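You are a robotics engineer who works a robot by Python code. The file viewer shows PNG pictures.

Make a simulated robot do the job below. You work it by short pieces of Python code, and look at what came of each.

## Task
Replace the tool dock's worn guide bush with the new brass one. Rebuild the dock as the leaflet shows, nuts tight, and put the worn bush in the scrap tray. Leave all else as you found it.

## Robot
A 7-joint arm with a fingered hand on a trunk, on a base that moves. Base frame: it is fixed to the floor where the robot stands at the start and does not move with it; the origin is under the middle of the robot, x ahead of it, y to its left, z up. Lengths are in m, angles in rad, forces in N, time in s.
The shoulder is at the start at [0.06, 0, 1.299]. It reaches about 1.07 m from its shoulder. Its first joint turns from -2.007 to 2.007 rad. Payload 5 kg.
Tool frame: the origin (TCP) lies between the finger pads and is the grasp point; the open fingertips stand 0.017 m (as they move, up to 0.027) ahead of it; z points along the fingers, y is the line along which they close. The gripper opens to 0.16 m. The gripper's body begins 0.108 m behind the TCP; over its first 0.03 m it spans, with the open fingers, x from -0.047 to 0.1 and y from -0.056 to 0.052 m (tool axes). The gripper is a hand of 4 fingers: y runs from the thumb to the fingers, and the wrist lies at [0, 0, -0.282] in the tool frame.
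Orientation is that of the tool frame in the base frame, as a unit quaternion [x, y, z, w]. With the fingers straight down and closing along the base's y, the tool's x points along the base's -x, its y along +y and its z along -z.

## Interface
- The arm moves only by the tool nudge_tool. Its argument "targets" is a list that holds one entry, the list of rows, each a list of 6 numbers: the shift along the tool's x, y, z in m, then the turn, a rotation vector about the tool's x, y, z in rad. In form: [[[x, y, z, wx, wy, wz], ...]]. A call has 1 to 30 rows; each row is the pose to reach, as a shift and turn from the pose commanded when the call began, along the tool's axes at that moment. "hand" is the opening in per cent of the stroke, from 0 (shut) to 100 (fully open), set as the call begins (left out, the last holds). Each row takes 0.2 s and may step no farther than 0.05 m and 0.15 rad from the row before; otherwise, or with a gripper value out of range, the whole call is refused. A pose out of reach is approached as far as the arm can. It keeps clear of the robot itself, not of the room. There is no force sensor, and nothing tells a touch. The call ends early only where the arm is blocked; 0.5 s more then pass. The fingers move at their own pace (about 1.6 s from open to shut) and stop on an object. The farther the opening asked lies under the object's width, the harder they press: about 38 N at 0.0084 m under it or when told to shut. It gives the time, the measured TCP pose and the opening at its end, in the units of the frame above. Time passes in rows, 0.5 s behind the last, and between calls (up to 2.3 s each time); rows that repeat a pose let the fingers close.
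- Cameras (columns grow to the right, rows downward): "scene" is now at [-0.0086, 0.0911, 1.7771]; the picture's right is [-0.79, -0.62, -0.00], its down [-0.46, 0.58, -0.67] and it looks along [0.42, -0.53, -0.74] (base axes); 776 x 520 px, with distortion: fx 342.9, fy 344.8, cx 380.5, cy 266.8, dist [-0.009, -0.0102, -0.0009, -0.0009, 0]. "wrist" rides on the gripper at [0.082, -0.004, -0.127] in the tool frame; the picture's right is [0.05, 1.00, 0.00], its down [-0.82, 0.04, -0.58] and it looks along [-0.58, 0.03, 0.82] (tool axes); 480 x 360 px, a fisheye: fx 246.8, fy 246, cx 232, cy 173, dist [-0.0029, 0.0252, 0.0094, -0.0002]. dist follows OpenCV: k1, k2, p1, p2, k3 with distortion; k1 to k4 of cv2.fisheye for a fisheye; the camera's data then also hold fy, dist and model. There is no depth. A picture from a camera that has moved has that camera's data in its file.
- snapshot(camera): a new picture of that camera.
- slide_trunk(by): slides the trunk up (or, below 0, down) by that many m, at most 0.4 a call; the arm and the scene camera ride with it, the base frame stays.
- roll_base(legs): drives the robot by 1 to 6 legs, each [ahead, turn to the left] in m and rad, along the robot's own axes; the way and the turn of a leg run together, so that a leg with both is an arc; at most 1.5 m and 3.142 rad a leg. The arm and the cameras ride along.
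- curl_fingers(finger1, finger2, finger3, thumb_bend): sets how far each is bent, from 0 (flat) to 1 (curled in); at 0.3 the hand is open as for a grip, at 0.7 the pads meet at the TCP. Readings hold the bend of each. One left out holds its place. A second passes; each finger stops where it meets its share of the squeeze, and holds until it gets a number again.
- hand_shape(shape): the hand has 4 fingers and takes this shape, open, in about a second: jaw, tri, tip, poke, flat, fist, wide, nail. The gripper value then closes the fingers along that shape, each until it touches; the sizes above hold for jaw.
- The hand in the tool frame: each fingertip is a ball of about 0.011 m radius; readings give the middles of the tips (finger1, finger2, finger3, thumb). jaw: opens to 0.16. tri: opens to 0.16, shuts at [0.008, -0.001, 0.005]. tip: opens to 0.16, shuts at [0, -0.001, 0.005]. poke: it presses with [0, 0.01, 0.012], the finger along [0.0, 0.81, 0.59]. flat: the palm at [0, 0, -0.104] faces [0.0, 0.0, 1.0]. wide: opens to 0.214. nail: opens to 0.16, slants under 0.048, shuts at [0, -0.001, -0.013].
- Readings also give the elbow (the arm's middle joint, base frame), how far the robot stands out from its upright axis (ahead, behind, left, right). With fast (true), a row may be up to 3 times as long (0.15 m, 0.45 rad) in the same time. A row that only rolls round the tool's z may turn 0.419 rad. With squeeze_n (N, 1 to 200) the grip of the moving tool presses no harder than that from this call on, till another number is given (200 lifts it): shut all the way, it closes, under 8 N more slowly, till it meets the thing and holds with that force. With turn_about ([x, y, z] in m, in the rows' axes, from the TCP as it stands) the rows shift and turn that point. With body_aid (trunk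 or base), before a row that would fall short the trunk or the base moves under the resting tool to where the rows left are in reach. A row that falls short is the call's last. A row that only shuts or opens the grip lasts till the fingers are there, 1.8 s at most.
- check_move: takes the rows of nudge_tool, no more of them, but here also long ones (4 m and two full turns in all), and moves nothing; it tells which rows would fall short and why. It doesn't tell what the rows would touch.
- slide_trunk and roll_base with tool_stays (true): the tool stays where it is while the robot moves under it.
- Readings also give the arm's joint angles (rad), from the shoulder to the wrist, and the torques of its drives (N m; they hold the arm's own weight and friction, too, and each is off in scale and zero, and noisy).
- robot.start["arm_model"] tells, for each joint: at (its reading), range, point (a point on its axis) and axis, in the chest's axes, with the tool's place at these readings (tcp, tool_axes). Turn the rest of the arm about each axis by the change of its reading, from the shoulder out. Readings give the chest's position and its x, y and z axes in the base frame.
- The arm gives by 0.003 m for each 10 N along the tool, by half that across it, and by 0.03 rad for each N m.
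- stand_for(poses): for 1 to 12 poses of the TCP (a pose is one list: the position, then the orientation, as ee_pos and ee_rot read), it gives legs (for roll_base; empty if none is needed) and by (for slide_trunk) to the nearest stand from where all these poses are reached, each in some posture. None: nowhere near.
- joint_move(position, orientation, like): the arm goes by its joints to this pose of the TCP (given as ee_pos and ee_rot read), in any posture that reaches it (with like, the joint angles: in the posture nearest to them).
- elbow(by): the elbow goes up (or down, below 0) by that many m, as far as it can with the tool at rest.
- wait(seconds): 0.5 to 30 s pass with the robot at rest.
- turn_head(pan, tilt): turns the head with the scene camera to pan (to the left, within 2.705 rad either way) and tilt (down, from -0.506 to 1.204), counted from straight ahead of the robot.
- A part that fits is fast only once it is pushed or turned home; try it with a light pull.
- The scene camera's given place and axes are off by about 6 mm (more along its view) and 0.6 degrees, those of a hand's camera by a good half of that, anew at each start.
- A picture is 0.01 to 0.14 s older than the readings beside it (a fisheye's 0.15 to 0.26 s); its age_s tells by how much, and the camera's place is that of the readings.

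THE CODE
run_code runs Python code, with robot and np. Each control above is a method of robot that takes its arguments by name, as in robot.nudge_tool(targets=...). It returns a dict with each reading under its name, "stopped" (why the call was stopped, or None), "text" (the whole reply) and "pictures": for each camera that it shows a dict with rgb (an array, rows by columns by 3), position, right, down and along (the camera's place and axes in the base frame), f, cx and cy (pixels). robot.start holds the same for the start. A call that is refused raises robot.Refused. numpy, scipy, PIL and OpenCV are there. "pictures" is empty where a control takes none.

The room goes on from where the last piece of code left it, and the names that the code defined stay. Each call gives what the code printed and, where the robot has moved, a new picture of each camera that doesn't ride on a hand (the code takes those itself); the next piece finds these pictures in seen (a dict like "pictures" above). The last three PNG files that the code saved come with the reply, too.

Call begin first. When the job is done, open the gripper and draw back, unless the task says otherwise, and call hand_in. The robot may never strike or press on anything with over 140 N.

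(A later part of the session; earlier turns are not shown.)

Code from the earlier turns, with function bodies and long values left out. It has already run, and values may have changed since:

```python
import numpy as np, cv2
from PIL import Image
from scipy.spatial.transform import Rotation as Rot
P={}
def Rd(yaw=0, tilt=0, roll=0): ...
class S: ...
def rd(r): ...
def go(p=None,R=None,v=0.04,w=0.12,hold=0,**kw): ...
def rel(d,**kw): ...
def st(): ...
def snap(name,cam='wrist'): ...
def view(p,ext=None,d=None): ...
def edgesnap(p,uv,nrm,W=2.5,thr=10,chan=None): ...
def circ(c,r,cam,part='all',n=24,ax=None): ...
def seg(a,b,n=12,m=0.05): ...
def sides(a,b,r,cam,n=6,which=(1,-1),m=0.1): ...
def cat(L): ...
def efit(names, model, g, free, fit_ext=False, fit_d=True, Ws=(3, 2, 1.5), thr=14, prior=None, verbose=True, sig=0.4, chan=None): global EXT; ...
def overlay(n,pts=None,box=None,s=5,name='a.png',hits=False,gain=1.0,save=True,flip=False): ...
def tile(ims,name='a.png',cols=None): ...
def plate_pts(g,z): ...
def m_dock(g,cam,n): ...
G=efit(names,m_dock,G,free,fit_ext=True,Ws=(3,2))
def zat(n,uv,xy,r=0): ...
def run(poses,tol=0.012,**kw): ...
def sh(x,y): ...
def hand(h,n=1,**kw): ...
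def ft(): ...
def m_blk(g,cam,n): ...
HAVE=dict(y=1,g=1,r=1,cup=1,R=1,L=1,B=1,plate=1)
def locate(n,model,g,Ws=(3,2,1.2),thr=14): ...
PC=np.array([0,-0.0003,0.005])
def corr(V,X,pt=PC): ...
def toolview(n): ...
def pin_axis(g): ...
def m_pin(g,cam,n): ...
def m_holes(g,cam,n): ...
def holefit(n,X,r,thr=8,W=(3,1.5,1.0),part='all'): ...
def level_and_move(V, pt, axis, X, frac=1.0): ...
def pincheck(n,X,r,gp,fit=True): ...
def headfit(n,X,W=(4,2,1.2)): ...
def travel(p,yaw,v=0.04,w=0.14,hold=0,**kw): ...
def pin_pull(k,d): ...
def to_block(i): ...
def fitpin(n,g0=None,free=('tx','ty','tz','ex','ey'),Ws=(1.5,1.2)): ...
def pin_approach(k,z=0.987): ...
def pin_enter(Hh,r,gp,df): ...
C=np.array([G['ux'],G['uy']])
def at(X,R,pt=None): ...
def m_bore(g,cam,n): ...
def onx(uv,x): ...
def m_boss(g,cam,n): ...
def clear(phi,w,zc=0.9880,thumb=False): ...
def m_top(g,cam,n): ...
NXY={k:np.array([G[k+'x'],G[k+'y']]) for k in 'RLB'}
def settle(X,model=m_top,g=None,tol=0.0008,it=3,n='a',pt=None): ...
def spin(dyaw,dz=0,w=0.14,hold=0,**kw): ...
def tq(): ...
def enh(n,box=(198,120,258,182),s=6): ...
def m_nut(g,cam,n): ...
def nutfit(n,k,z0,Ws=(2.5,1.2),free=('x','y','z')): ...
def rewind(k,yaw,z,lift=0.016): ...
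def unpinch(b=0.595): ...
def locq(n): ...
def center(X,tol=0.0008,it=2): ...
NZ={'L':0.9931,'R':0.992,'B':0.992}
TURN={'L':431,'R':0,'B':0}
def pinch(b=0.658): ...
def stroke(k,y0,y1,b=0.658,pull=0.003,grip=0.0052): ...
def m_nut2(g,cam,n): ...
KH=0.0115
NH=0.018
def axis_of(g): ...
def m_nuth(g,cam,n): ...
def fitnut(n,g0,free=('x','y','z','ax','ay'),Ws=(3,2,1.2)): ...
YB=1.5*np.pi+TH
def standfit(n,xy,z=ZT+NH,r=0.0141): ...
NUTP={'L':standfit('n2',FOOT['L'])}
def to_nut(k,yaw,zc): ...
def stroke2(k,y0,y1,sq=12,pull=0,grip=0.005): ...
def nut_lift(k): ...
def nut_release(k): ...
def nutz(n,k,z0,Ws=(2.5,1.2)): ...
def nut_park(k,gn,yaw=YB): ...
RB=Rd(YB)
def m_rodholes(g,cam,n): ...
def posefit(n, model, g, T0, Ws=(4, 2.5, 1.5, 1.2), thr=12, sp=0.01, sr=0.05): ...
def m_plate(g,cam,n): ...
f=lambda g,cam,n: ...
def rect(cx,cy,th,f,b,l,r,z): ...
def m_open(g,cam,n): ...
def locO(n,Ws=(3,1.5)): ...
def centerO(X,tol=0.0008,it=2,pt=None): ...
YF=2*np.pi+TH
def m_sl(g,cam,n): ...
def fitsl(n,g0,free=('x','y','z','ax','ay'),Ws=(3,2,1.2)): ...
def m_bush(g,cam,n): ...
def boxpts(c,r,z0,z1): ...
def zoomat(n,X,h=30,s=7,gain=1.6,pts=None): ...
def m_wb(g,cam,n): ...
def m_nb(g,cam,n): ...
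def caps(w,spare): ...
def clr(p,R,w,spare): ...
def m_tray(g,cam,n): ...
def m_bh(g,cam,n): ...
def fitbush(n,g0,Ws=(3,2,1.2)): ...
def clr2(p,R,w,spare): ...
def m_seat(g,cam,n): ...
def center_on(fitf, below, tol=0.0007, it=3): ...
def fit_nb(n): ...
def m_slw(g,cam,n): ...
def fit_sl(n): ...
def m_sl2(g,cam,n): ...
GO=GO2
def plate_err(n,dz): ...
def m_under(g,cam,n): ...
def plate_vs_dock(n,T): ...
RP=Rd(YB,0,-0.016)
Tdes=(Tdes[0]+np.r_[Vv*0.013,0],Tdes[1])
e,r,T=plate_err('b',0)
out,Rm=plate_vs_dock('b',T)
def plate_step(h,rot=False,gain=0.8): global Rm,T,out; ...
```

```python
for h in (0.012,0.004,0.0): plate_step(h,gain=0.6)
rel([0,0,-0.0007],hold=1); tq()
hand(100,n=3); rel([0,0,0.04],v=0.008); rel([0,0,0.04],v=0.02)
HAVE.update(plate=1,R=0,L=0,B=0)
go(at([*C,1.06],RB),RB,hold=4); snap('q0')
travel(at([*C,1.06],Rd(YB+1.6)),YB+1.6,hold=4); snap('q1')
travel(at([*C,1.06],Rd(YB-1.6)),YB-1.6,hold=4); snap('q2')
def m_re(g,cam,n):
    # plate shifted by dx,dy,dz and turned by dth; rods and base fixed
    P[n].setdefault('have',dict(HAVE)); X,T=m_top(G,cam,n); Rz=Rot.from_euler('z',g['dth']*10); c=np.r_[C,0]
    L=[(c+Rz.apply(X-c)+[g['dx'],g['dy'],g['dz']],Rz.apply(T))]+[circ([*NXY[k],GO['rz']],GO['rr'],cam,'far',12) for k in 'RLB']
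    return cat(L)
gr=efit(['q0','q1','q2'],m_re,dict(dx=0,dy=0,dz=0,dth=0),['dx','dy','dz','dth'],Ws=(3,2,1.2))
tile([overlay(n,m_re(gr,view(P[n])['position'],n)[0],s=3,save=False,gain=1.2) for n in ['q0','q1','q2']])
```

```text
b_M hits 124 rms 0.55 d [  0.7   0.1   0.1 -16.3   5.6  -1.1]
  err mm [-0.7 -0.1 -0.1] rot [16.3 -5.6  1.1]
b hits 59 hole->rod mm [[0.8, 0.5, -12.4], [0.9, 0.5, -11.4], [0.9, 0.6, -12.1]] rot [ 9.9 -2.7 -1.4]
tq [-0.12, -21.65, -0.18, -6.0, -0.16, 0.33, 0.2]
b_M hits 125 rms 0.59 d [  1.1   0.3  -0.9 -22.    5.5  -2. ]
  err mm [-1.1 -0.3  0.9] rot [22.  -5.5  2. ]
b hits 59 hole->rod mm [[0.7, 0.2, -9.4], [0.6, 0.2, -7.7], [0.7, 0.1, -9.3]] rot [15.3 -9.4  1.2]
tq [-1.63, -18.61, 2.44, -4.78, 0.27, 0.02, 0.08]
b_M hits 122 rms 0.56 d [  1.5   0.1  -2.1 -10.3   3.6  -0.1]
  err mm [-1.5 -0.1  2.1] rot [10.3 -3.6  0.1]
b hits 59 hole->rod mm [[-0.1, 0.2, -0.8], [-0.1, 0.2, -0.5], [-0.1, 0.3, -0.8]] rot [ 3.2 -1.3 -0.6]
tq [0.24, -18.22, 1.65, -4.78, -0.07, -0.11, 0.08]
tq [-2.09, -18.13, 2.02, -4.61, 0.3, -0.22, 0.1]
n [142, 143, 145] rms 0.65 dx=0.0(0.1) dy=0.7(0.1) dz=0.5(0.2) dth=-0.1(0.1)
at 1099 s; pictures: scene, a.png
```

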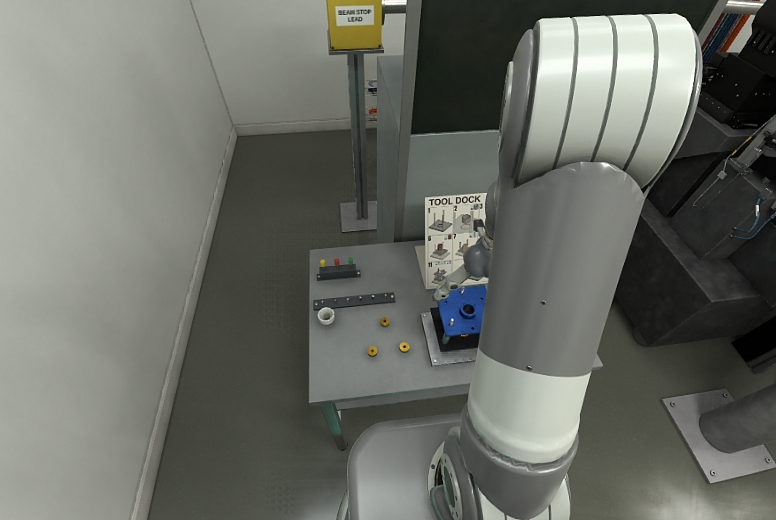

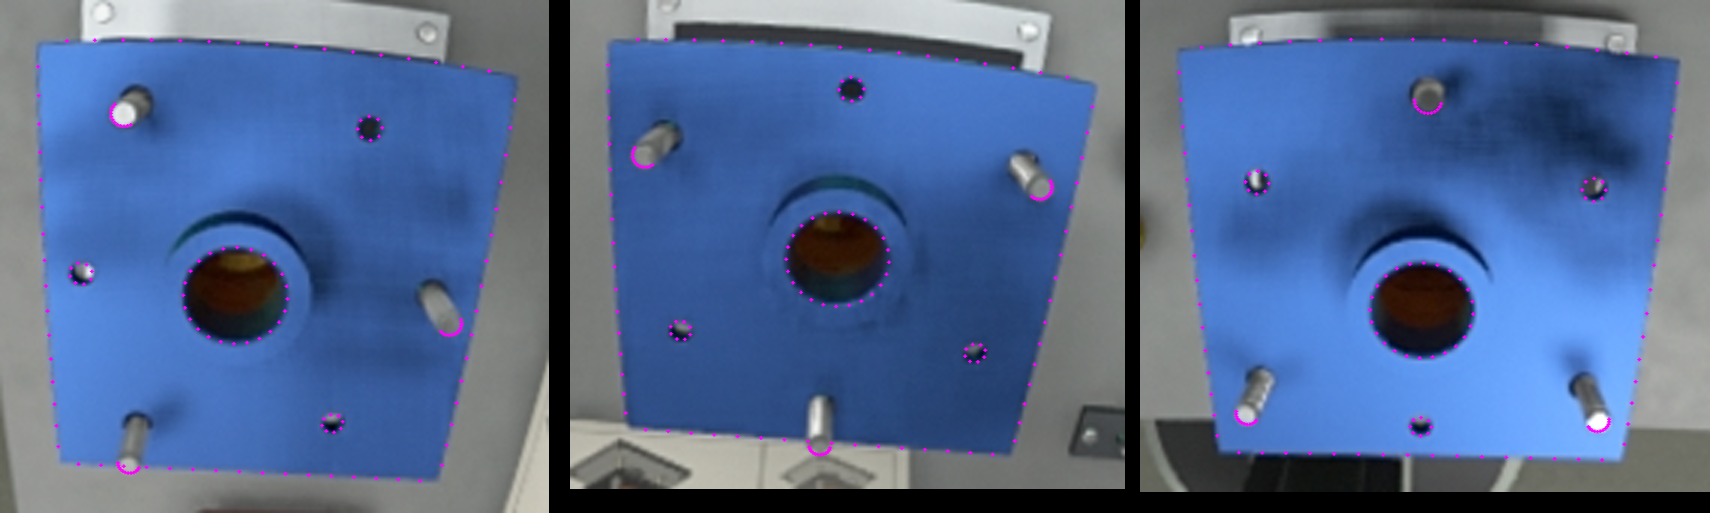

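```python
for k_ in ['cy','uy','yy','gy','ry']: G[k_]+=0.0007
rel([0,0,0.03]); rd(robot.hand_shape(shape='tip')); hand(30,n=2,squeeze_n=12)
travel(at([0.7030,0.1413,1.09],RB),YB,v=0.03)
go(at([0.7030,0.1413,0.885],RB),RB,v=0.02,hold=5); st(); ft()
snap('a'); X=standfit('a',(0.7030,0.1413)); print(X)
Image.fromarray(cv2.resize(P['a']['rgb'],None,fx=2,fy=2,interpolation=cv2.INTER_CUBIC)).save('b.png')
tile([zoomat('a',X,pts=circ(X,0.0141,view(P['a'])['position'])[0])])
```

```text
t 1109.8 p [0.7013 0.1401 0.8903] err mm [-2.  -1.2  0.3] rot err [-0.001  0.001 -0.   ] w 0.0479 q [-0.304, 0.738, -0.003, 2.227, -0.047, 0.202, 0.232]
w 0.0479 bend [0.01, 0.58, 0.01, 0.58] [[29.8, 123.9, -14.0], [0.4, 33.7, 5.7], [-29.9, 123.8, -14.7], [0.0, -36.8, 3.6]]
n [24] rms 0.36 x=702.5(0.1) y=143.1(0.4) z=836.2(1.0)
[0.7025 0.1431 0.8362]
at 1110 s; pictures: scene, b.png, a.png
```

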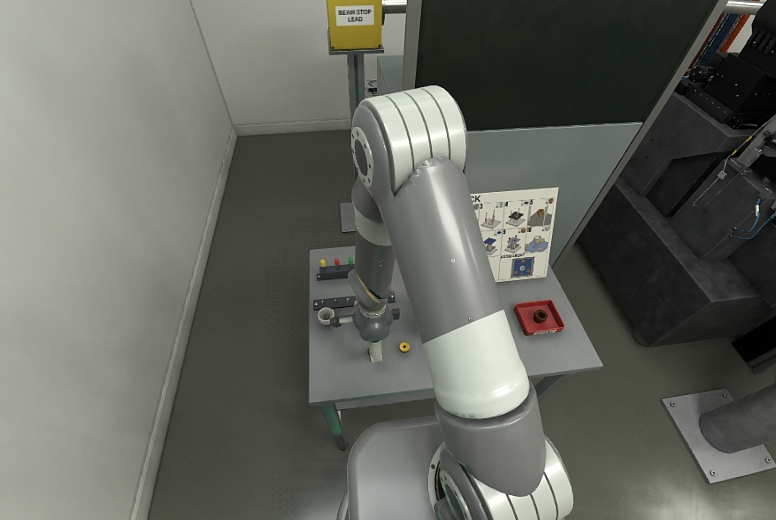

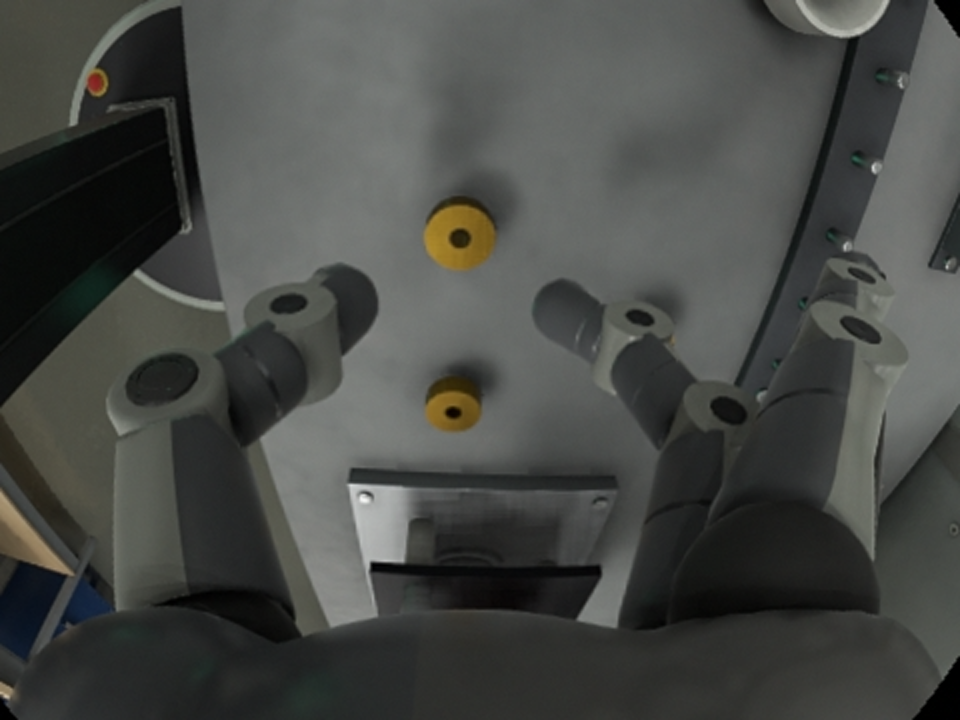

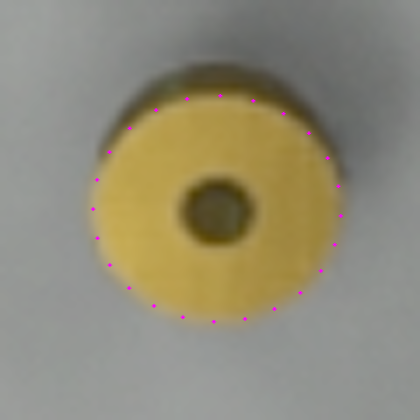

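```python
def standfit2(n,X):
    def f(g,cam,n):
        top=np.array([g['x'],g['y'],g['z']])
        return cat([circ(top,0.0141,cam,(-1.0,1.0),12),circ(top,0.0141,cam,(np.pi-1.3,np.pi+1.3),14),circ(top,0.0041,cam,'all',10),circ(top-[0,0,KH],0.0141,cam,(-1.1,1.1),12)])
    g=efit([n],f,dict(x=X[0],y=X[1],z=X[2]),['x','y','z'],fit_d=False,Ws=(4,2,1.2),thr=8); return np.array([g['x'],g['y'],g['z']])
X=standfit2('a',X)
go(at(X+[0,0,0.015],RB),v=0.01,hold=4); snap('a'); X=standfit2('a',X); V=view(P['a']); d=corr(V,X+[0,0,0.015],PC); print(d*1e3)
rel([d[0]*0.75,d[1]*0.75,d[2]-0.0175],v=0.005,hold=4)
V,X=center_on(lambda n: standfit2(n,X),0.0035); st(); ft()
tile([zoomat('a',X,h=60,s=6,pts=circ(X,0.0141,V['position'])[0])])
```

```text
n [48] rms 0.33 x=702.6(0.1) y=143.2(0.3) z=836.3(0.8)
n [47] rms 0.40 x=700.7(0.1) y=143.1(0.3) z=837.7(0.5)
[ 0.8252  0.2458 -0.5033]
n [45] rms 0.31 x=701.8(0.1) y=143.3(0.3) z=837.0(0.5)
  left [ 0.6  0.7 -2.2]
n [48] rms 0.37 x=701.2(0.1) y=143.5(0.2) z=837.2(0.4)
  left [ 0.4 -0.5 -0.8]
t 1114.0 p [0.702  0.1433 0.8392] err mm [-1.9 -0.5  2.5] rot err [-0.001  0.001 -0.   ] w 0.0479 q [-0.311, 0.883, -0.003, 2.168, -0.019, 0.106, 0.26]
w 0.0479 bend [0.01, 0.58, 0.01, 0.58] [[29.8, 123.9, -14.0], [0.4, 33.7, 5.7], [-29.9, 123.8, -14.7], [0.0, -36.8, 3.6]]
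at 1114 s; pictures: scene, a.png
```

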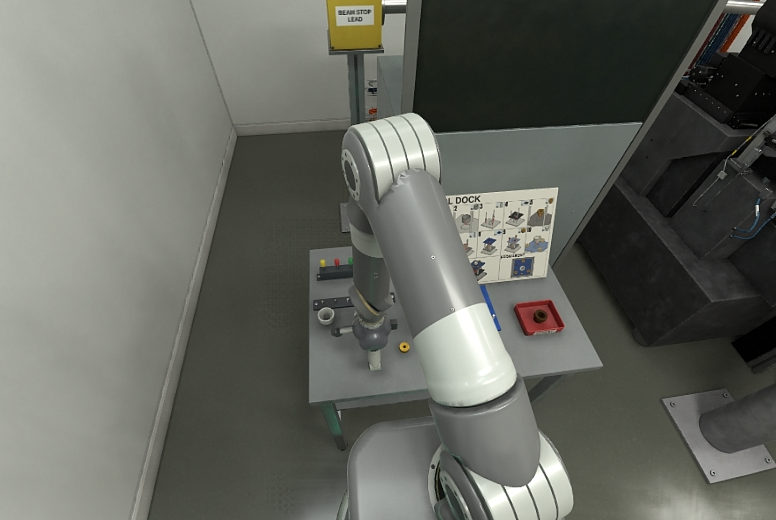

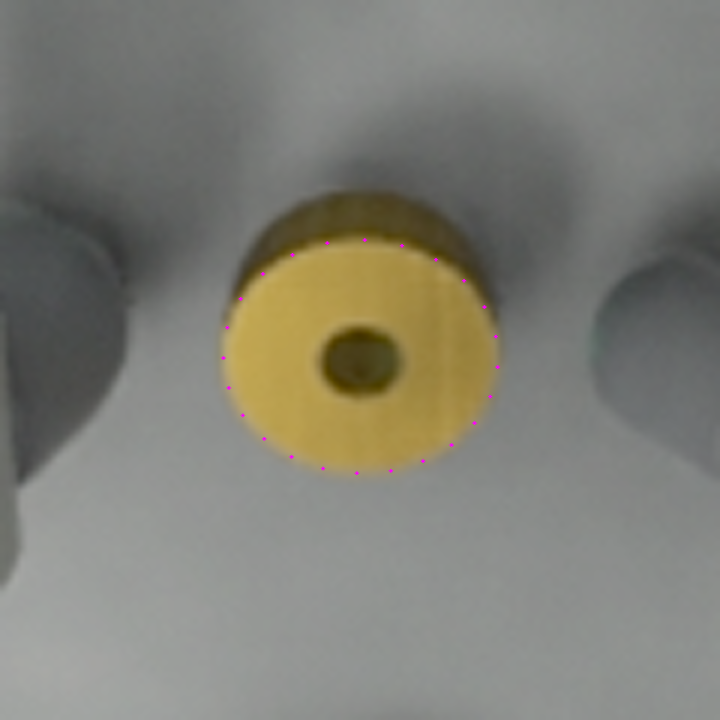

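```python
rel([0,0,-0.0012],hold=3); st()
hand(0,n=1,squeeze_n=12); hand(0,n=4); ft(); st()
rel([0,0,0.008],v=0.002,hold=2); rel([0,0,0.03],v=0.008,hold=3); ft()
snap('b'); gn=fitnut('b',dict(x=0,y=-0.0003,z=0.001,ax=0,ay=0,rb=0.0041)); print(gn,axis_of(gn))
tile([overlay('b',None,s=6,box=(170,100,290,220),save=False,gain=1.3),overlay('b_T',m_nuth(gn,view(P['b_T'])['position'],'b')[0],s=6,box=(170,100,290,220),save=False,gain=1.3)])
```

```text
t 1115.3 p [0.7018 0.1433 0.8388] err mm [-2.1 -0.5  3.3] rot err [-0.001  0.001 -0.   ] w 0.0493 q [-0.311, 0.885, -0.002, 2.166, -0.019, 0.108, 0.258]
w 0.0223 bend [0.16, 0.66, 0.15, 0.64] [[30.1, 108.2, -2.2], [0.0, 19.5, 5.8], [-30.1, 109.1, -3.8], [-0.7, -25.0, 4.1]]
t 1117.5 p [0.7018 0.1443 0.8384] err mm [-2.1  0.5  2.9] rot err [-0.003  0.009  0.001] w 0.0223 q [-0.307, 0.887, 0.0, 2.162, -0.023, 0.115, 0.255]
w 0.0221 bend [0.26, 0.66, 0.27, 0.64] [[30.2, 94.8, 5.0], [0.0, 19.5, 5.8], [-30.5, 95.2, 4.2], [-0.7, -25.0, 4.1]]
n [52] rms 0.42 x=-0.8(0.3) y=-1.1(0.1) z=1.8(0.5) ax=1.3(0.9) ay=-1.8(1.3)
{'x': np.float64(-0.0007895567157382901), 'y': np.float64(-0.0010567331273258441), 'z': np.float64(0.001835032884303785), 'ax': np.float64(0.0013339361213851257), 'ay': np.float64(-0.0018267732057944503), 'rb': 0.0041} [ 0.0133 -0.0183  0.9997]
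at 1120 s; pictures: scene, a.png
```

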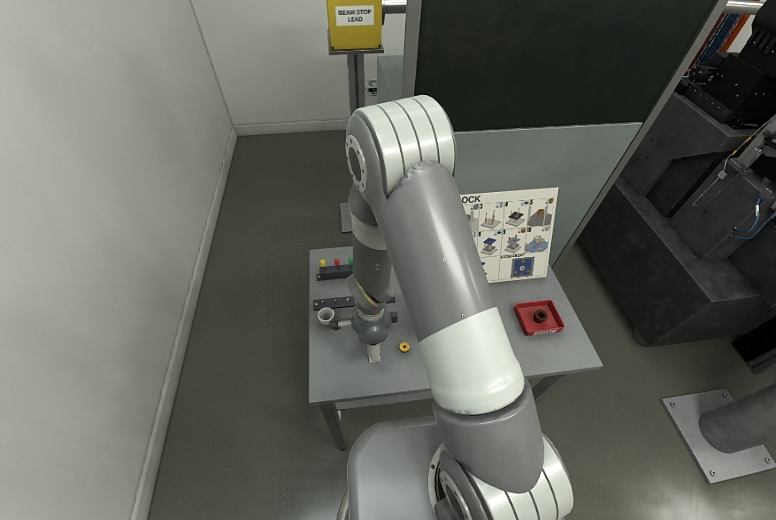

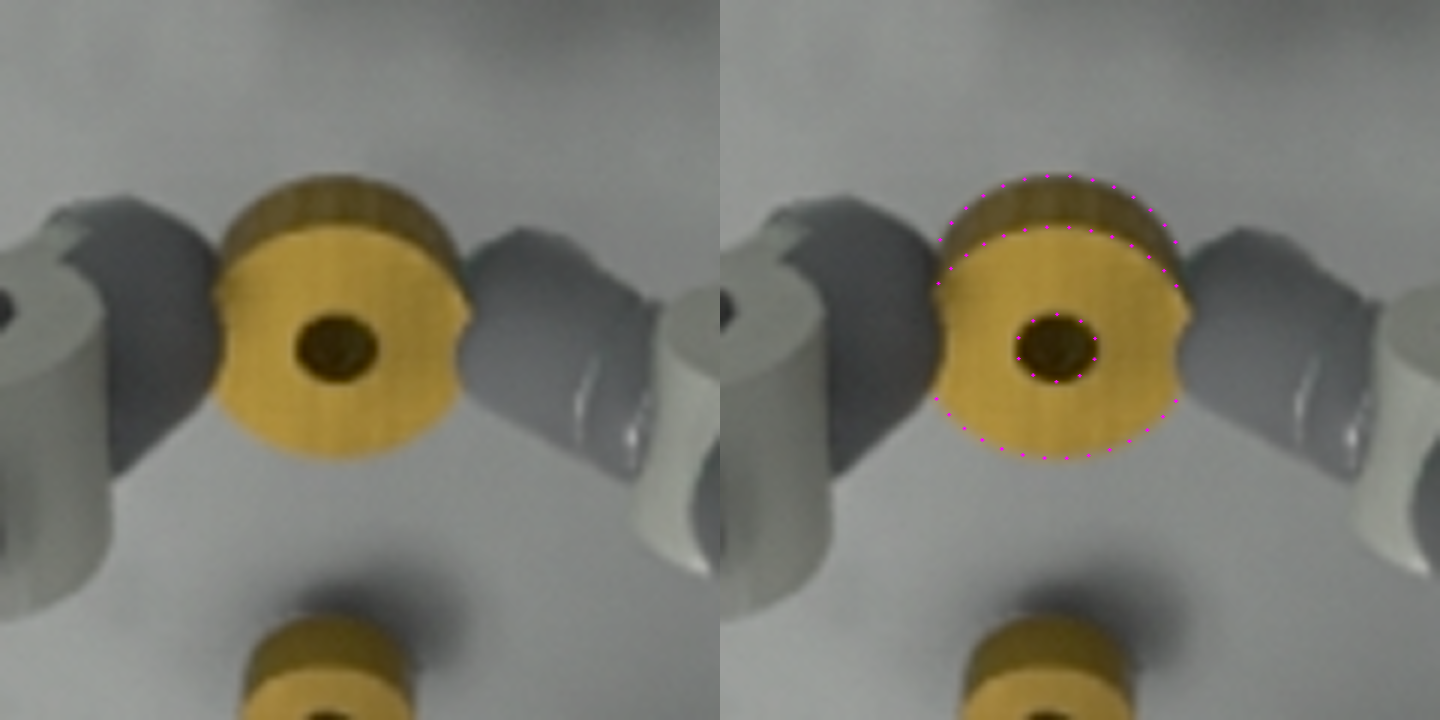

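```python
def nut_pts(gn):
    top=np.array([gn['x'],gn['y'],gn['z']]); a=axis_of(gn); return top,a,top+a*NH
def nutcheck(n,k,gn,fit=True,show=True):
    snap(n); V=locq(n)
    if fit: gn=fitnut(n,gn,free=('x','y','z'))
    else: toolview(n)
    top,a,bot=nut_pts(gn); T=V['tp']+V['tR'].apply(top); Bt=V['tp']+V['tR'].apply(bot)
    d=np.r_[NXY[k],0.999]-Bt
    print('top',T,'bottom->rod tip mm',np.round(d*1e3,1),'top off',np.round((NXY[k]-T[:2])*1e3,1),'hits',len(P[n]['hits']),'d',np.round(P[n]['d']*1e3,1))
    if show:
        bx=(170,90,290,210)
        tile([overlay(n,None,s=6,box=bx,save=False,gain=1.3),overlay(n,np.vstack([m_top(G,V['position'],n)[0],circ([*NXY[k],0.999],0.003,V['position'])[0],circ(T,0.0141,V['position'])[0]]),s=6,box=bx,save=False,gain=1.3)])
    return gn,d,T,V
rel([0,0,1.09-S.cp[2]],v=0.03)
y=np.radians(425); top,a,bot=nut_pts(gn)
travel(at([*NXY['L'],1.06],Rd(y),bot),y,v=0.03,w=0.12)
go(at([*NXY['L'],1.012],Rd(y),bot),v=0.01,hold=5); ft(); st()
gn,d,T,V=nutcheck('a','L',gn)
Image.fromarray(overlay('a',m_top(G,V['position'],'a')[0],box=(0,0,480,360),s=2,save=False)).save('b.png')
```

```text
w 0.0221 bend [0.26, 0.66, 0.27, 0.64] [[30.2, 94.8, 5.0], [0.0, 19.5, 5.8], [-30.5, 95.2, 4.2], [-0.7, -23.8, 3.9]]
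t 1129.9 p [ 0.6691 -0.0587  1.0321] err mm [-2.3 -1.2  0.3] rot err [ 0.001  0.003 -0.004] w 0.0221 q [0.632, 0.358, 0.442, 2.347, -0.473, 0.569, -2.854]
n [52] rms 0.45 x=-0.7(0.2) y=-1.0(0.1) z=1.8(0.4)
top [ 0.6712 -0.0588  1.0312] bottom->rod tip mm [  1.6   1.5 -14.2] top off [1.7 1.2] hits 80 d [ 0.8 -0.3 -0.4 -0.6  1.1 -0.1]
at 1130 s; pictures: scene, a.png, b.png
```

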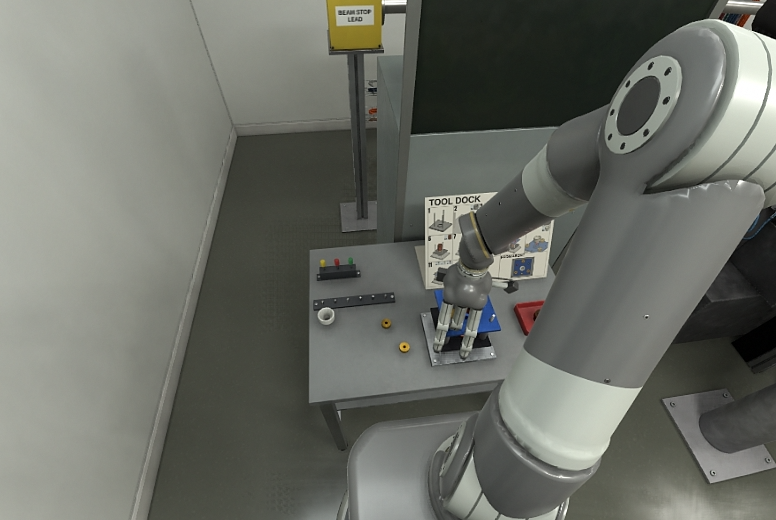

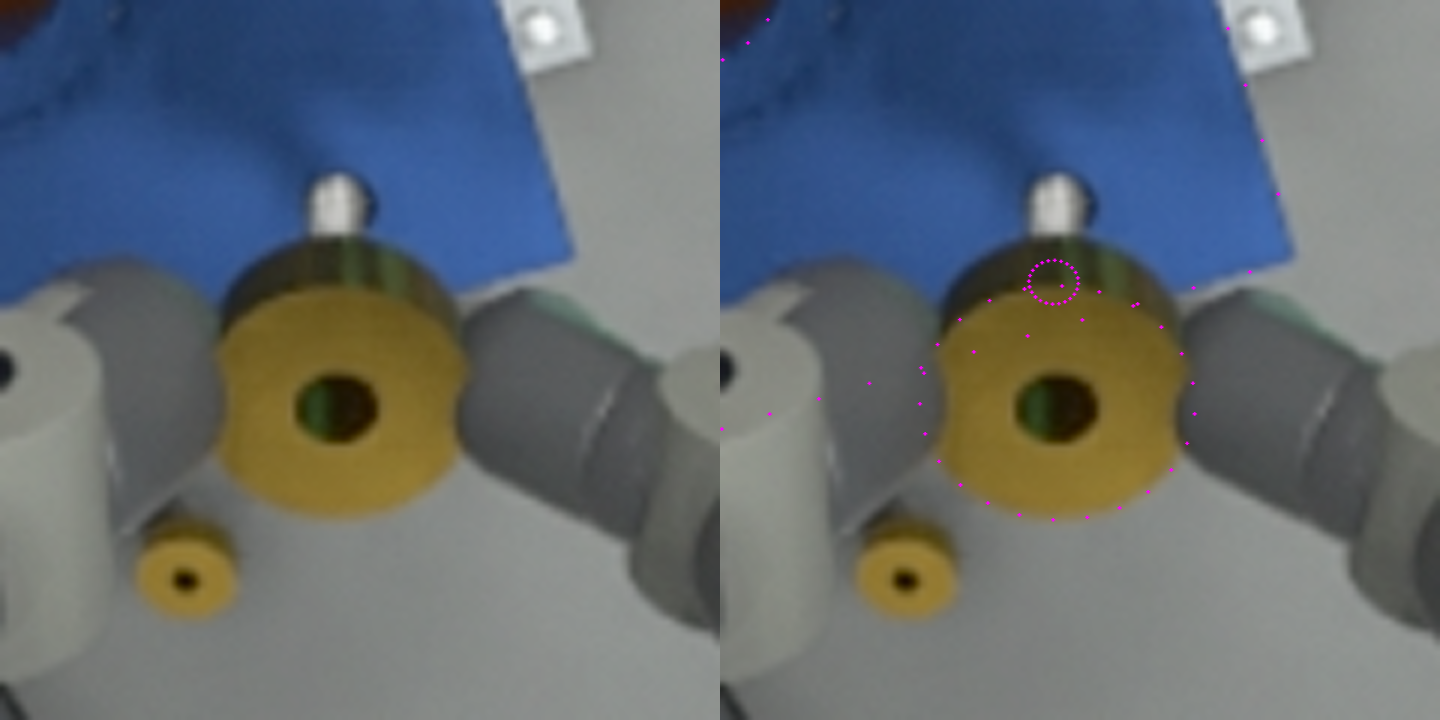

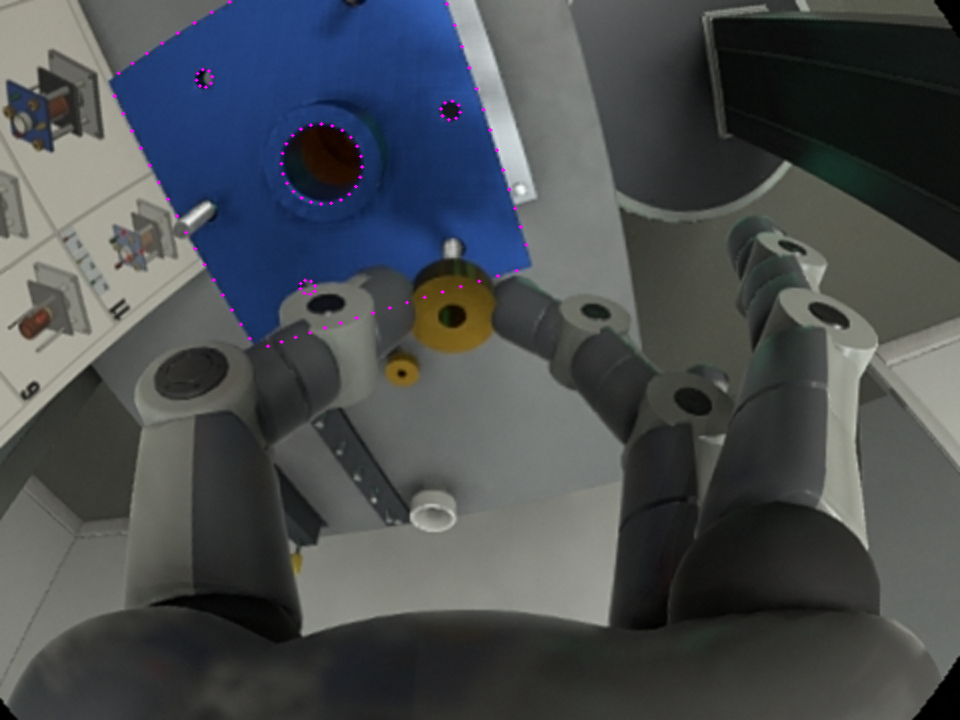

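```python
def nut_enter(k,gn,d):
    for it in range(5):
        dz=max(d[2]+0.003,-0.007) if d[2]<-0.0035 else 0
        rel([d[0]*0.7,d[1]*0.7,dz],v=0.002,hold=4)
        gn,d,T,V=nutcheck('a',k,gn,fit=False,show=False)
        if np.linalg.norm(d[:2])<0.0006 and d[2]>-0.005: break
    else: print('not aligned'); return gn,d,T,V
    rel([d[0]*0.5,d[1]*0.5,d[2]-0.005],v=0.0015,hold=3)
    out=nutcheck('a',k,gn); ft(); st(); return out
gn,d,T,V=nut_enter('L',gn,d)
```

```text
top [ 0.6719 -0.0581  1.0247] bottom->rod tip mm [ 0.9  0.8 -7.7] top off [1.  0.4] hits 80 d [ 0.4 -0.4 -0.6 -0.3  0.9 -0.3]
top [ 0.6734 -0.0566  1.0187] bottom->rod tip mm [-0.7 -0.7 -1.7] top off [-0.5 -1. ] hits 76 d [-0.5 -0.6 -0.3 -1.3  1.4 -0.4]
top [ 0.6731 -0.0576  1.0183] bottom->rod tip mm [-0.3  0.3 -1.3] top off [-0.1 -0.1] hits 74 d [ 0.5 -0.9 -0.  -1.3  0.1 -0.9]
n [51] rms 0.44 x=-0.8(0.2) y=-1.1(0.1) z=1.8(0.4)
top [ 0.6724 -0.0563  1.0128] bottom->rod tip mm [ 0.3 -1.   4.2] top off [ 0.5 -1.4] hits 70 d [ 0.6 -0.  -0.6 -0.6  0.6 -0.6]
w 0.022 bend [0.27, 0.66, 0.27, 0.64] [[30.2, 94.8, 5.0], [0.0, 19.5, 5.8], [-30.5, 95.2, 4.2], [-0.1, -25.3, 3.3]]
t 1136.0 p [ 0.6704 -0.0573  1.0148] err mm [-2.2 -1.1  1. ] rot err [-0.001  0.002  0.004] w 0.022 q [0.595, 0.405, 0.408, 2.347, -0.508, 0.518, -2.798]
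at 1136 s; pictures: scene, a.png
```

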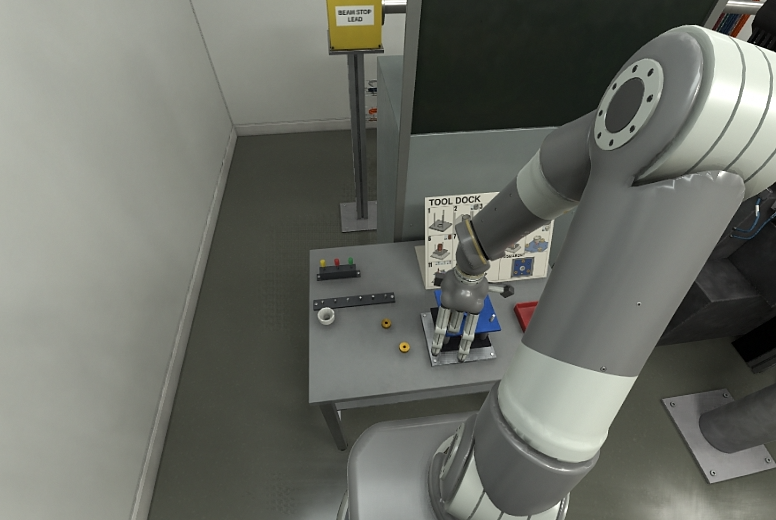

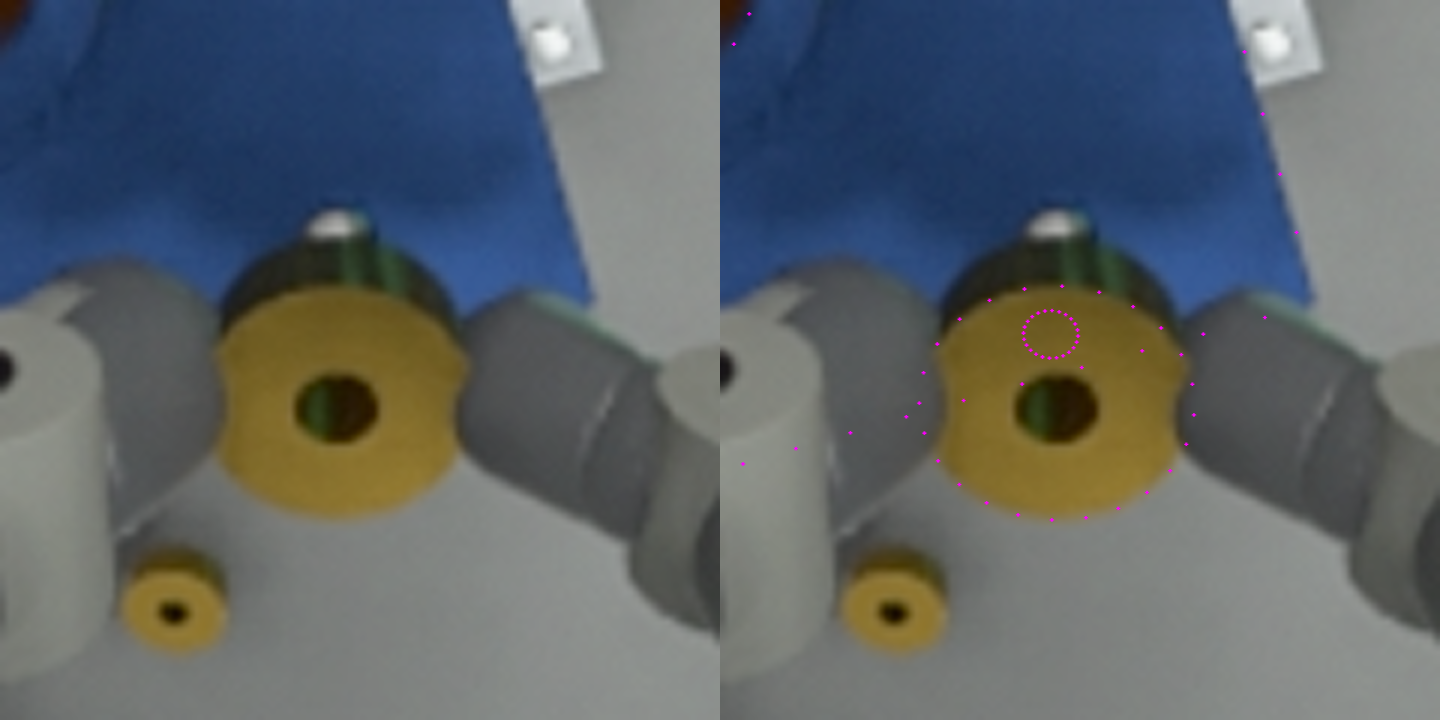

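```python
def nut_slide(k,gn,T,zt=0.9968):
    for it in range(6):
        dz=max(zt-T[2],-0.005); dd=(NXY[k]-T[:2])*0.5
        rel([dd[0],dd[1],dz],v=0.0015,hold=3); z0=T[2]
        gn,d,T,V=nutcheck('a',k,gn); st()
        if T[2]<zt+0.0008 or z0-T[2]<-dz*0.4: break
    return gn,d,T,V
gn,d,T,V=nut_slide('L',gn,T); ft()
```

```text
n [52] rms 0.69 x=-0.3(0.3) y=-1.3(0.1) z=1.0(0.4)
top [ 0.6724 -0.0581  1.0094] bottom->rod tip mm [0.4 0.8 7.6] top off [0.5 0.4] hits 70 d [-0.6 -0.2 -0.9  0.1  1.7 -0.2]
t 1137.5 p [ 0.672  -0.0573  1.0118] err mm [-0.8 -0.4  3. ] rot err [-0.001  0.002  0.004] w 0.0212 q [0.59, 0.417, 0.4, 2.347, -0.515, 0.504, -2.787]
n [51] rms 0.52 x=-0.6(0.2) y=-1.2(0.1) z=1.6(0.4)
top [ 0.6727 -0.0576  1.0026] bottom->rod tip mm [ 0.1  0.3 14.4] top off [ 0.2 -0.1] hits 73 d [ 0.5 -0.9  0.5 -0.4  0.6 -0.3]
t 1139.0 p [ 0.6703 -0.0566  1.0023] err mm [-2.8  0.1 -1.5] rot err [-0.001  0.002  0.004] w 0.0212 q [0.578, 0.433, 0.387, 2.346, -0.525, 0.489, -2.77]
n [44] rms 0.45 x=-0.7(0.2) y=-1.2(0.1) z=2.0(0.4)
top [ 0.6729 -0.0574  0.9987] bottom->rod tip mm [-0.1  0.2 18.3] top off [ 0.  -0.2] hits 66 d [ 0.5 -0.9 -0.3 -0.7  0.3 -0.7]
t 1140.5 p [ 0.671  -0.0576  1.0006] err mm [-2.2 -0.9  1.8] rot err [-0.001  0.002  0.004] w 0.0212 q [0.571, 0.442, 0.38, 2.346, -0.532, 0.48, -2.759]
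n [47] rms 0.54 x=-0.8(0.2) y=-1.3(0.1) z=1.7(0.4)
top [ 0.6732 -0.0571  0.9963] bottom->rod tip mm [-0.4 -0.2 20.7] top off [-0.3 -0.6] hits 63 d [ 1.3 -0.  -0.6 -0.5  0.6  0.3]
t 1141.6 p [ 0.6705 -0.0573  0.9978] err mm [-2.7 -0.5  0.9] rot err [-0.001  0.002  0.004] w 0.0211 q [0.565, 0.449, 0.375, 2.346, -0.536, 0.473, -2.751]
w 0.0211 bend [0.27, 0.66, 0.27, 0.64] [[29.4, 93.6, 5.6], [0.0, 19.5, 5.8], [-30.5, 95.2, 4.2], [-0.1, -25.3, 3.3]]
at 1142 s; pictures: scene, a.png
```

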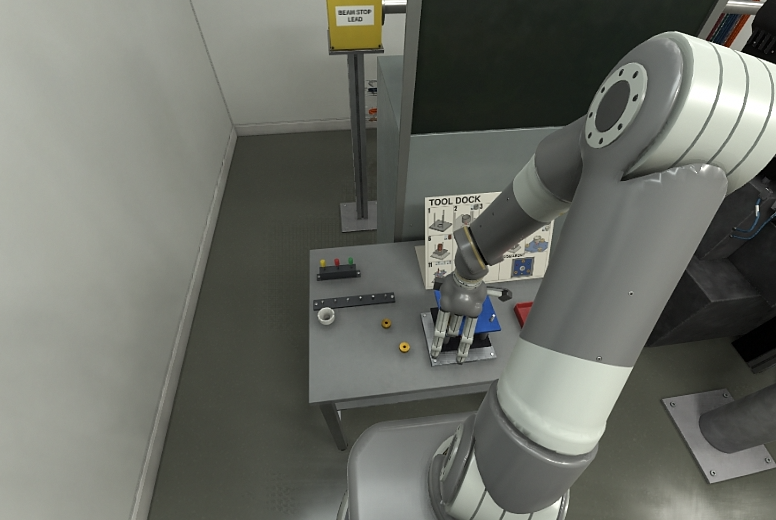

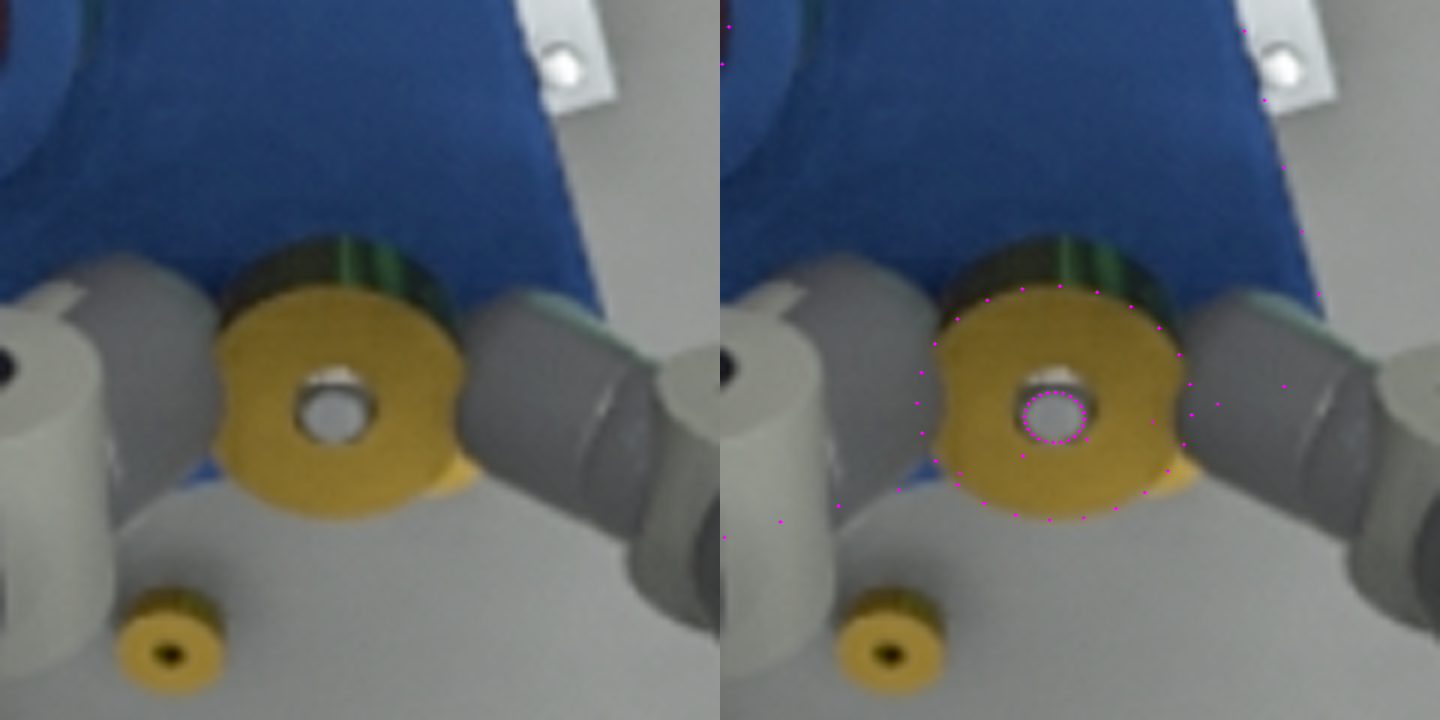

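```python
HAVE['L']=2
print('z',nutz('a','L',0.997))
spin(np.radians(268-425),dz=-0.0012,w=0.14,hold=2); tq(); snap('n1'); locq('n1'); NZ['L']=nutz('n1','L',0.9965); print(NZ['L']); TURN['L']=-157
hand(26,n=3); snap('n2'); locq('n2'); print('released',nutz('n2','L',NZ['L']))
for i in range(2): stroke2('L',425,268)
tile([zoomat('n1',[*NXY['L'],0.996],h=45,s=7),zoomat('a',[*NXY['L'],0.996],h=45,s=7)])
```

```text
z 0.9973108647644096
tq [0.97, -17.0, -0.91, -3.68, -0.1, 0.59, 0.07]
0.9965596016047104
released 0.996554466837513
L turn -314 z 996.5 -> 995.9 pull 995.9 tq [-0.68, -0.28, 0.06] off [0.7 0.2 0.1] w 0.0237 0.0237 q -0.017 -0.658
L turn -471 z 995.7 -> 995.3 pull 995.3 tq [-0.15, 0.43, 0.01] off [-0.6  0.4  0.1] w 0.0209 0.0206 q -0.038 -0.674
at 1174 s; pictures: scene, a.png
```

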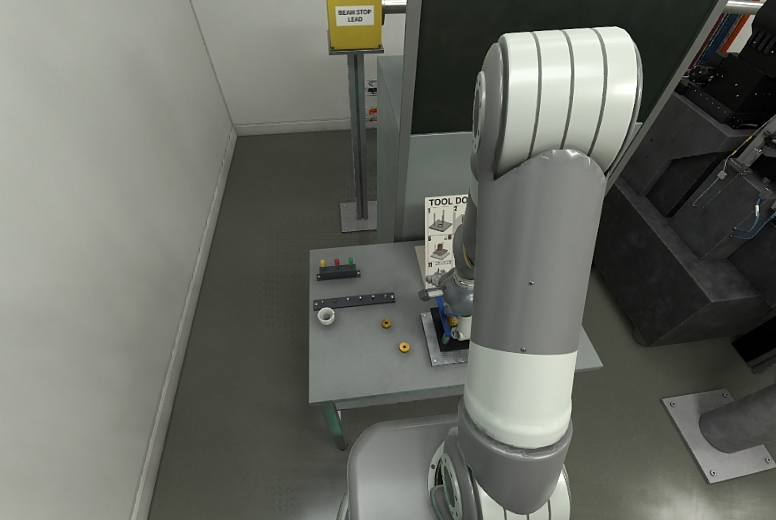

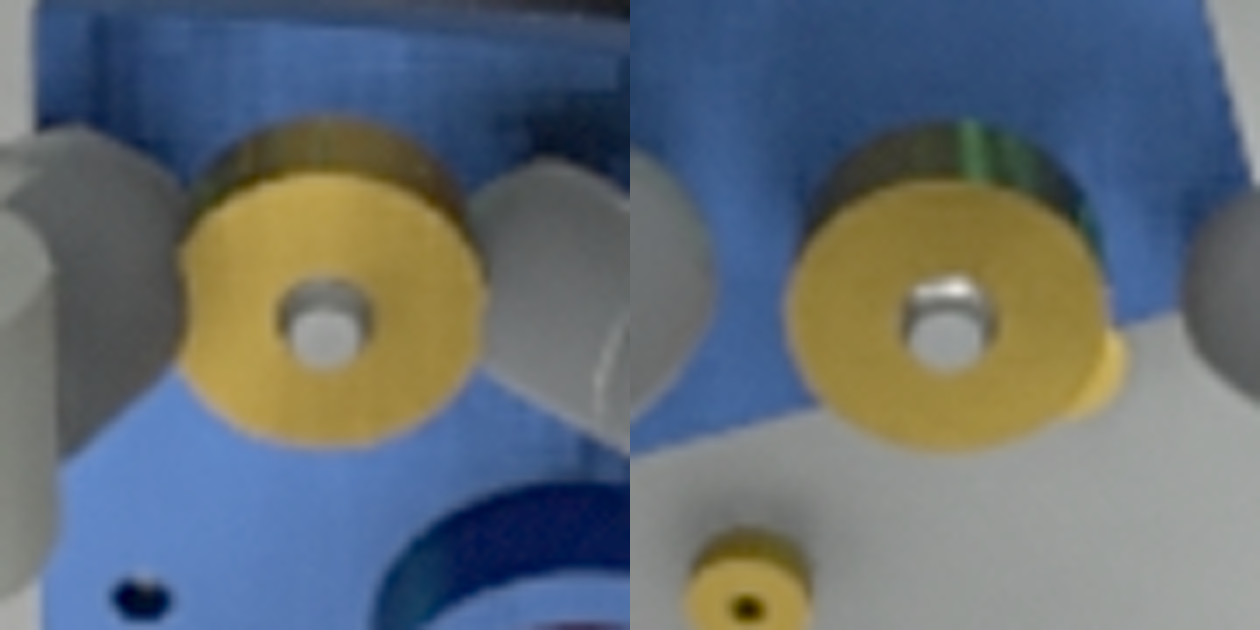

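```python
for i in range(5):
    stroke2('L',425,268)
    if NZ['L']<0.9928: break
tile([zoomat('n1',[*NXY['L'],0.993],h=45,s=7),zoomat('a',[*NXY['L'],0.993],h=45,s=7)])
```

```text
L turn -628 z 995.3 -> 994.6 pull 994.6 tq [-0.46, -0.22, 0.18] off [ 0.5  0.8 -0.4] w 0.0244 0.0235 q -0.037 -0.681
L turn -785 z 994.7 -> 994.2 pull 994.2 tq [0.02, -0.16, 0.13] off [-0.6 -0.  -0.1] w 0.0241 0.0237 q -0.063 -0.696
L turn -942 z 994.1 -> 993.6 pull 993.6 tq [-0.05, -1.09, 0.23] off [-0.6  0.5 -0.1] w 0.0229 0.0222 q -0.024 -0.672
L turn -1099 z 993.6 -> 993.0 pull 993.0 tq [-0.26, -0.5, 0.01] off [-0.3 -0.4 -0.8] w 0.0243 0.0239 q -0.051 -0.702
L turn -1256 z 993.1 -> 992.5 pull 992.5 tq [-0.16, -0.19, 0.1] off [0.9 0.1 0.3] w 0.0228 0.0223 q -0.03 -0.667
at 1240 s; pictures: scene, a.png
```

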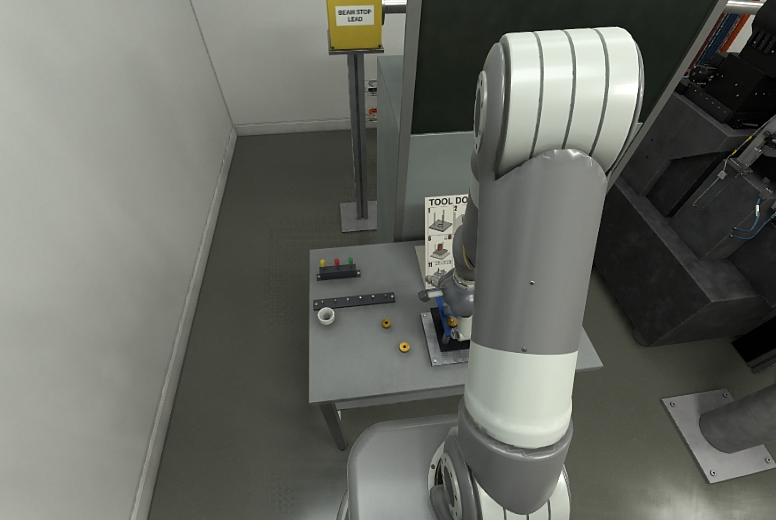

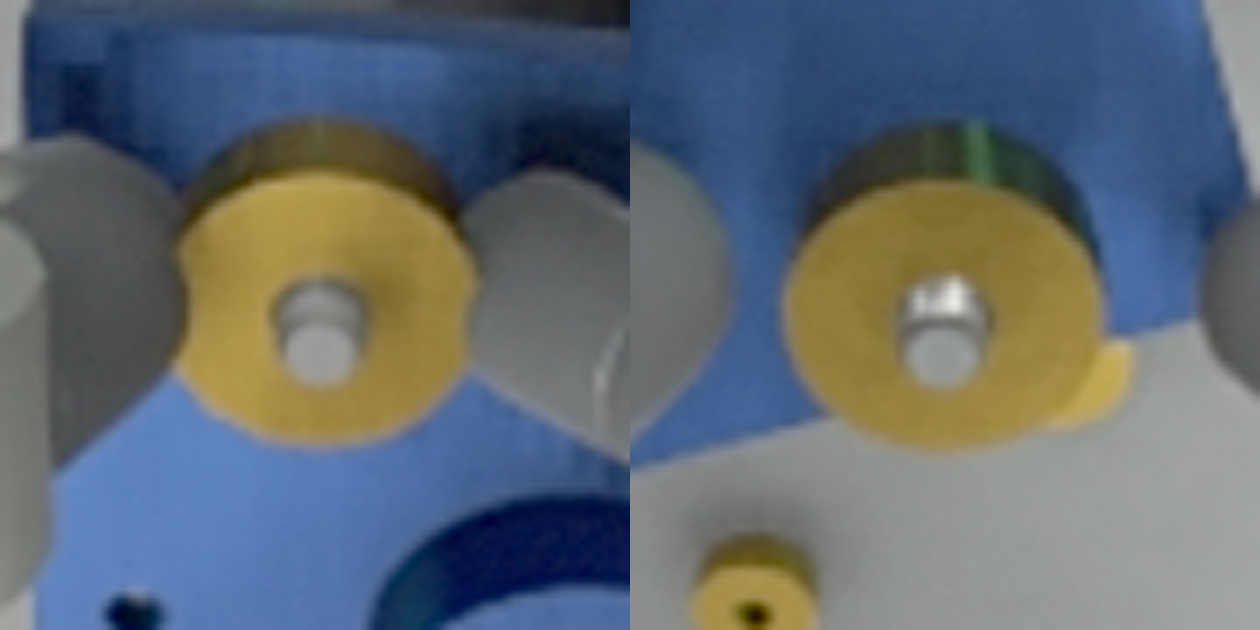

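```python
def fetch_nut(k,yaw):
    R=Rd(yaw); X=NUTP[k].copy()
    rel([0,0,0.02],v=0.008); rel([0,0,1.09-S.cp[2]],v=0.03); hand(30,n=1)
    travel(at([X[0],X[1],1.09],R),yaw,v=0.03)
    go(at([X[0],X[1],0.885],R),R,v=0.02,hold=5)
    snap('c'); X=standfit('c',X[:2]); X=standfit2('c',X); print(X)
    assert np.linalg.norm(X-NUTP[k])<0.012
    go(at(X+[0,0,0.015],R),v=0.01,hold=4); snap('a'); X=standfit2('a',X); V=view(P['a']); d=corr(V,X+[0,0,0.015],PC); print(d*1e3)
    rel([d[0]*0.75,d[1]*0.75,d[2]-0.0185],v=0.005,hold=4)
    V,X=center_on(lambda n: standfit2(n,X),0.0038); st(); ft()
    Image.fromarray(cv2.resize(P['a']['rgb'],None,fx=2,fy=2,interpolation=cv2.INTER_CUBIC)).save('b.png')
    tile([zoomat('c',X,h=60,s=6,pts=circ(X,0.0141,view(P['c'])['position'])[0]),zoomat('a',X,h=60,s=6,pts=circ(X,0.0141,V['position'])[0])])
fetch_nut('B',YF)
```

```text
n [24] rms 0.32 x=783.6(0.4) y=86.7(0.1) z=836.0(0.9)
n [48] rms 0.36 x=783.5(0.3) y=86.7(0.1) z=836.4(0.8)
[0.7835 0.0867 0.8364]
n [48] rms 0.48 x=783.2(0.3) y=86.9(0.1) z=836.6(0.6)
[ 1.1299  0.0698 -0.9722]
n [42] rms 0.44 x=783.3(0.3) y=86.4(0.1) z=835.9(0.5)
  left [ 0.1  0.4 -0.9]
t 1252.0 p [0.7833 0.0865 0.8372] err mm [-1.  -0.5  0.3] rot err [0.    0.002 0.001] w 0.0483 q [-0.152, 0.934, -0.002, 1.957, -0.07, 0.291, -1.511]
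w 0.0483 bend [0.02, 0.58, 0.03, 0.58] [[30.1, 123.2, -14.8], [-0.3, 35.0, 5.8], [-30.7, 121.4, -12.0], [-0.5, -35.9, 4.1]]
at 1252 s; pictures: scene, b.png, a.png
```

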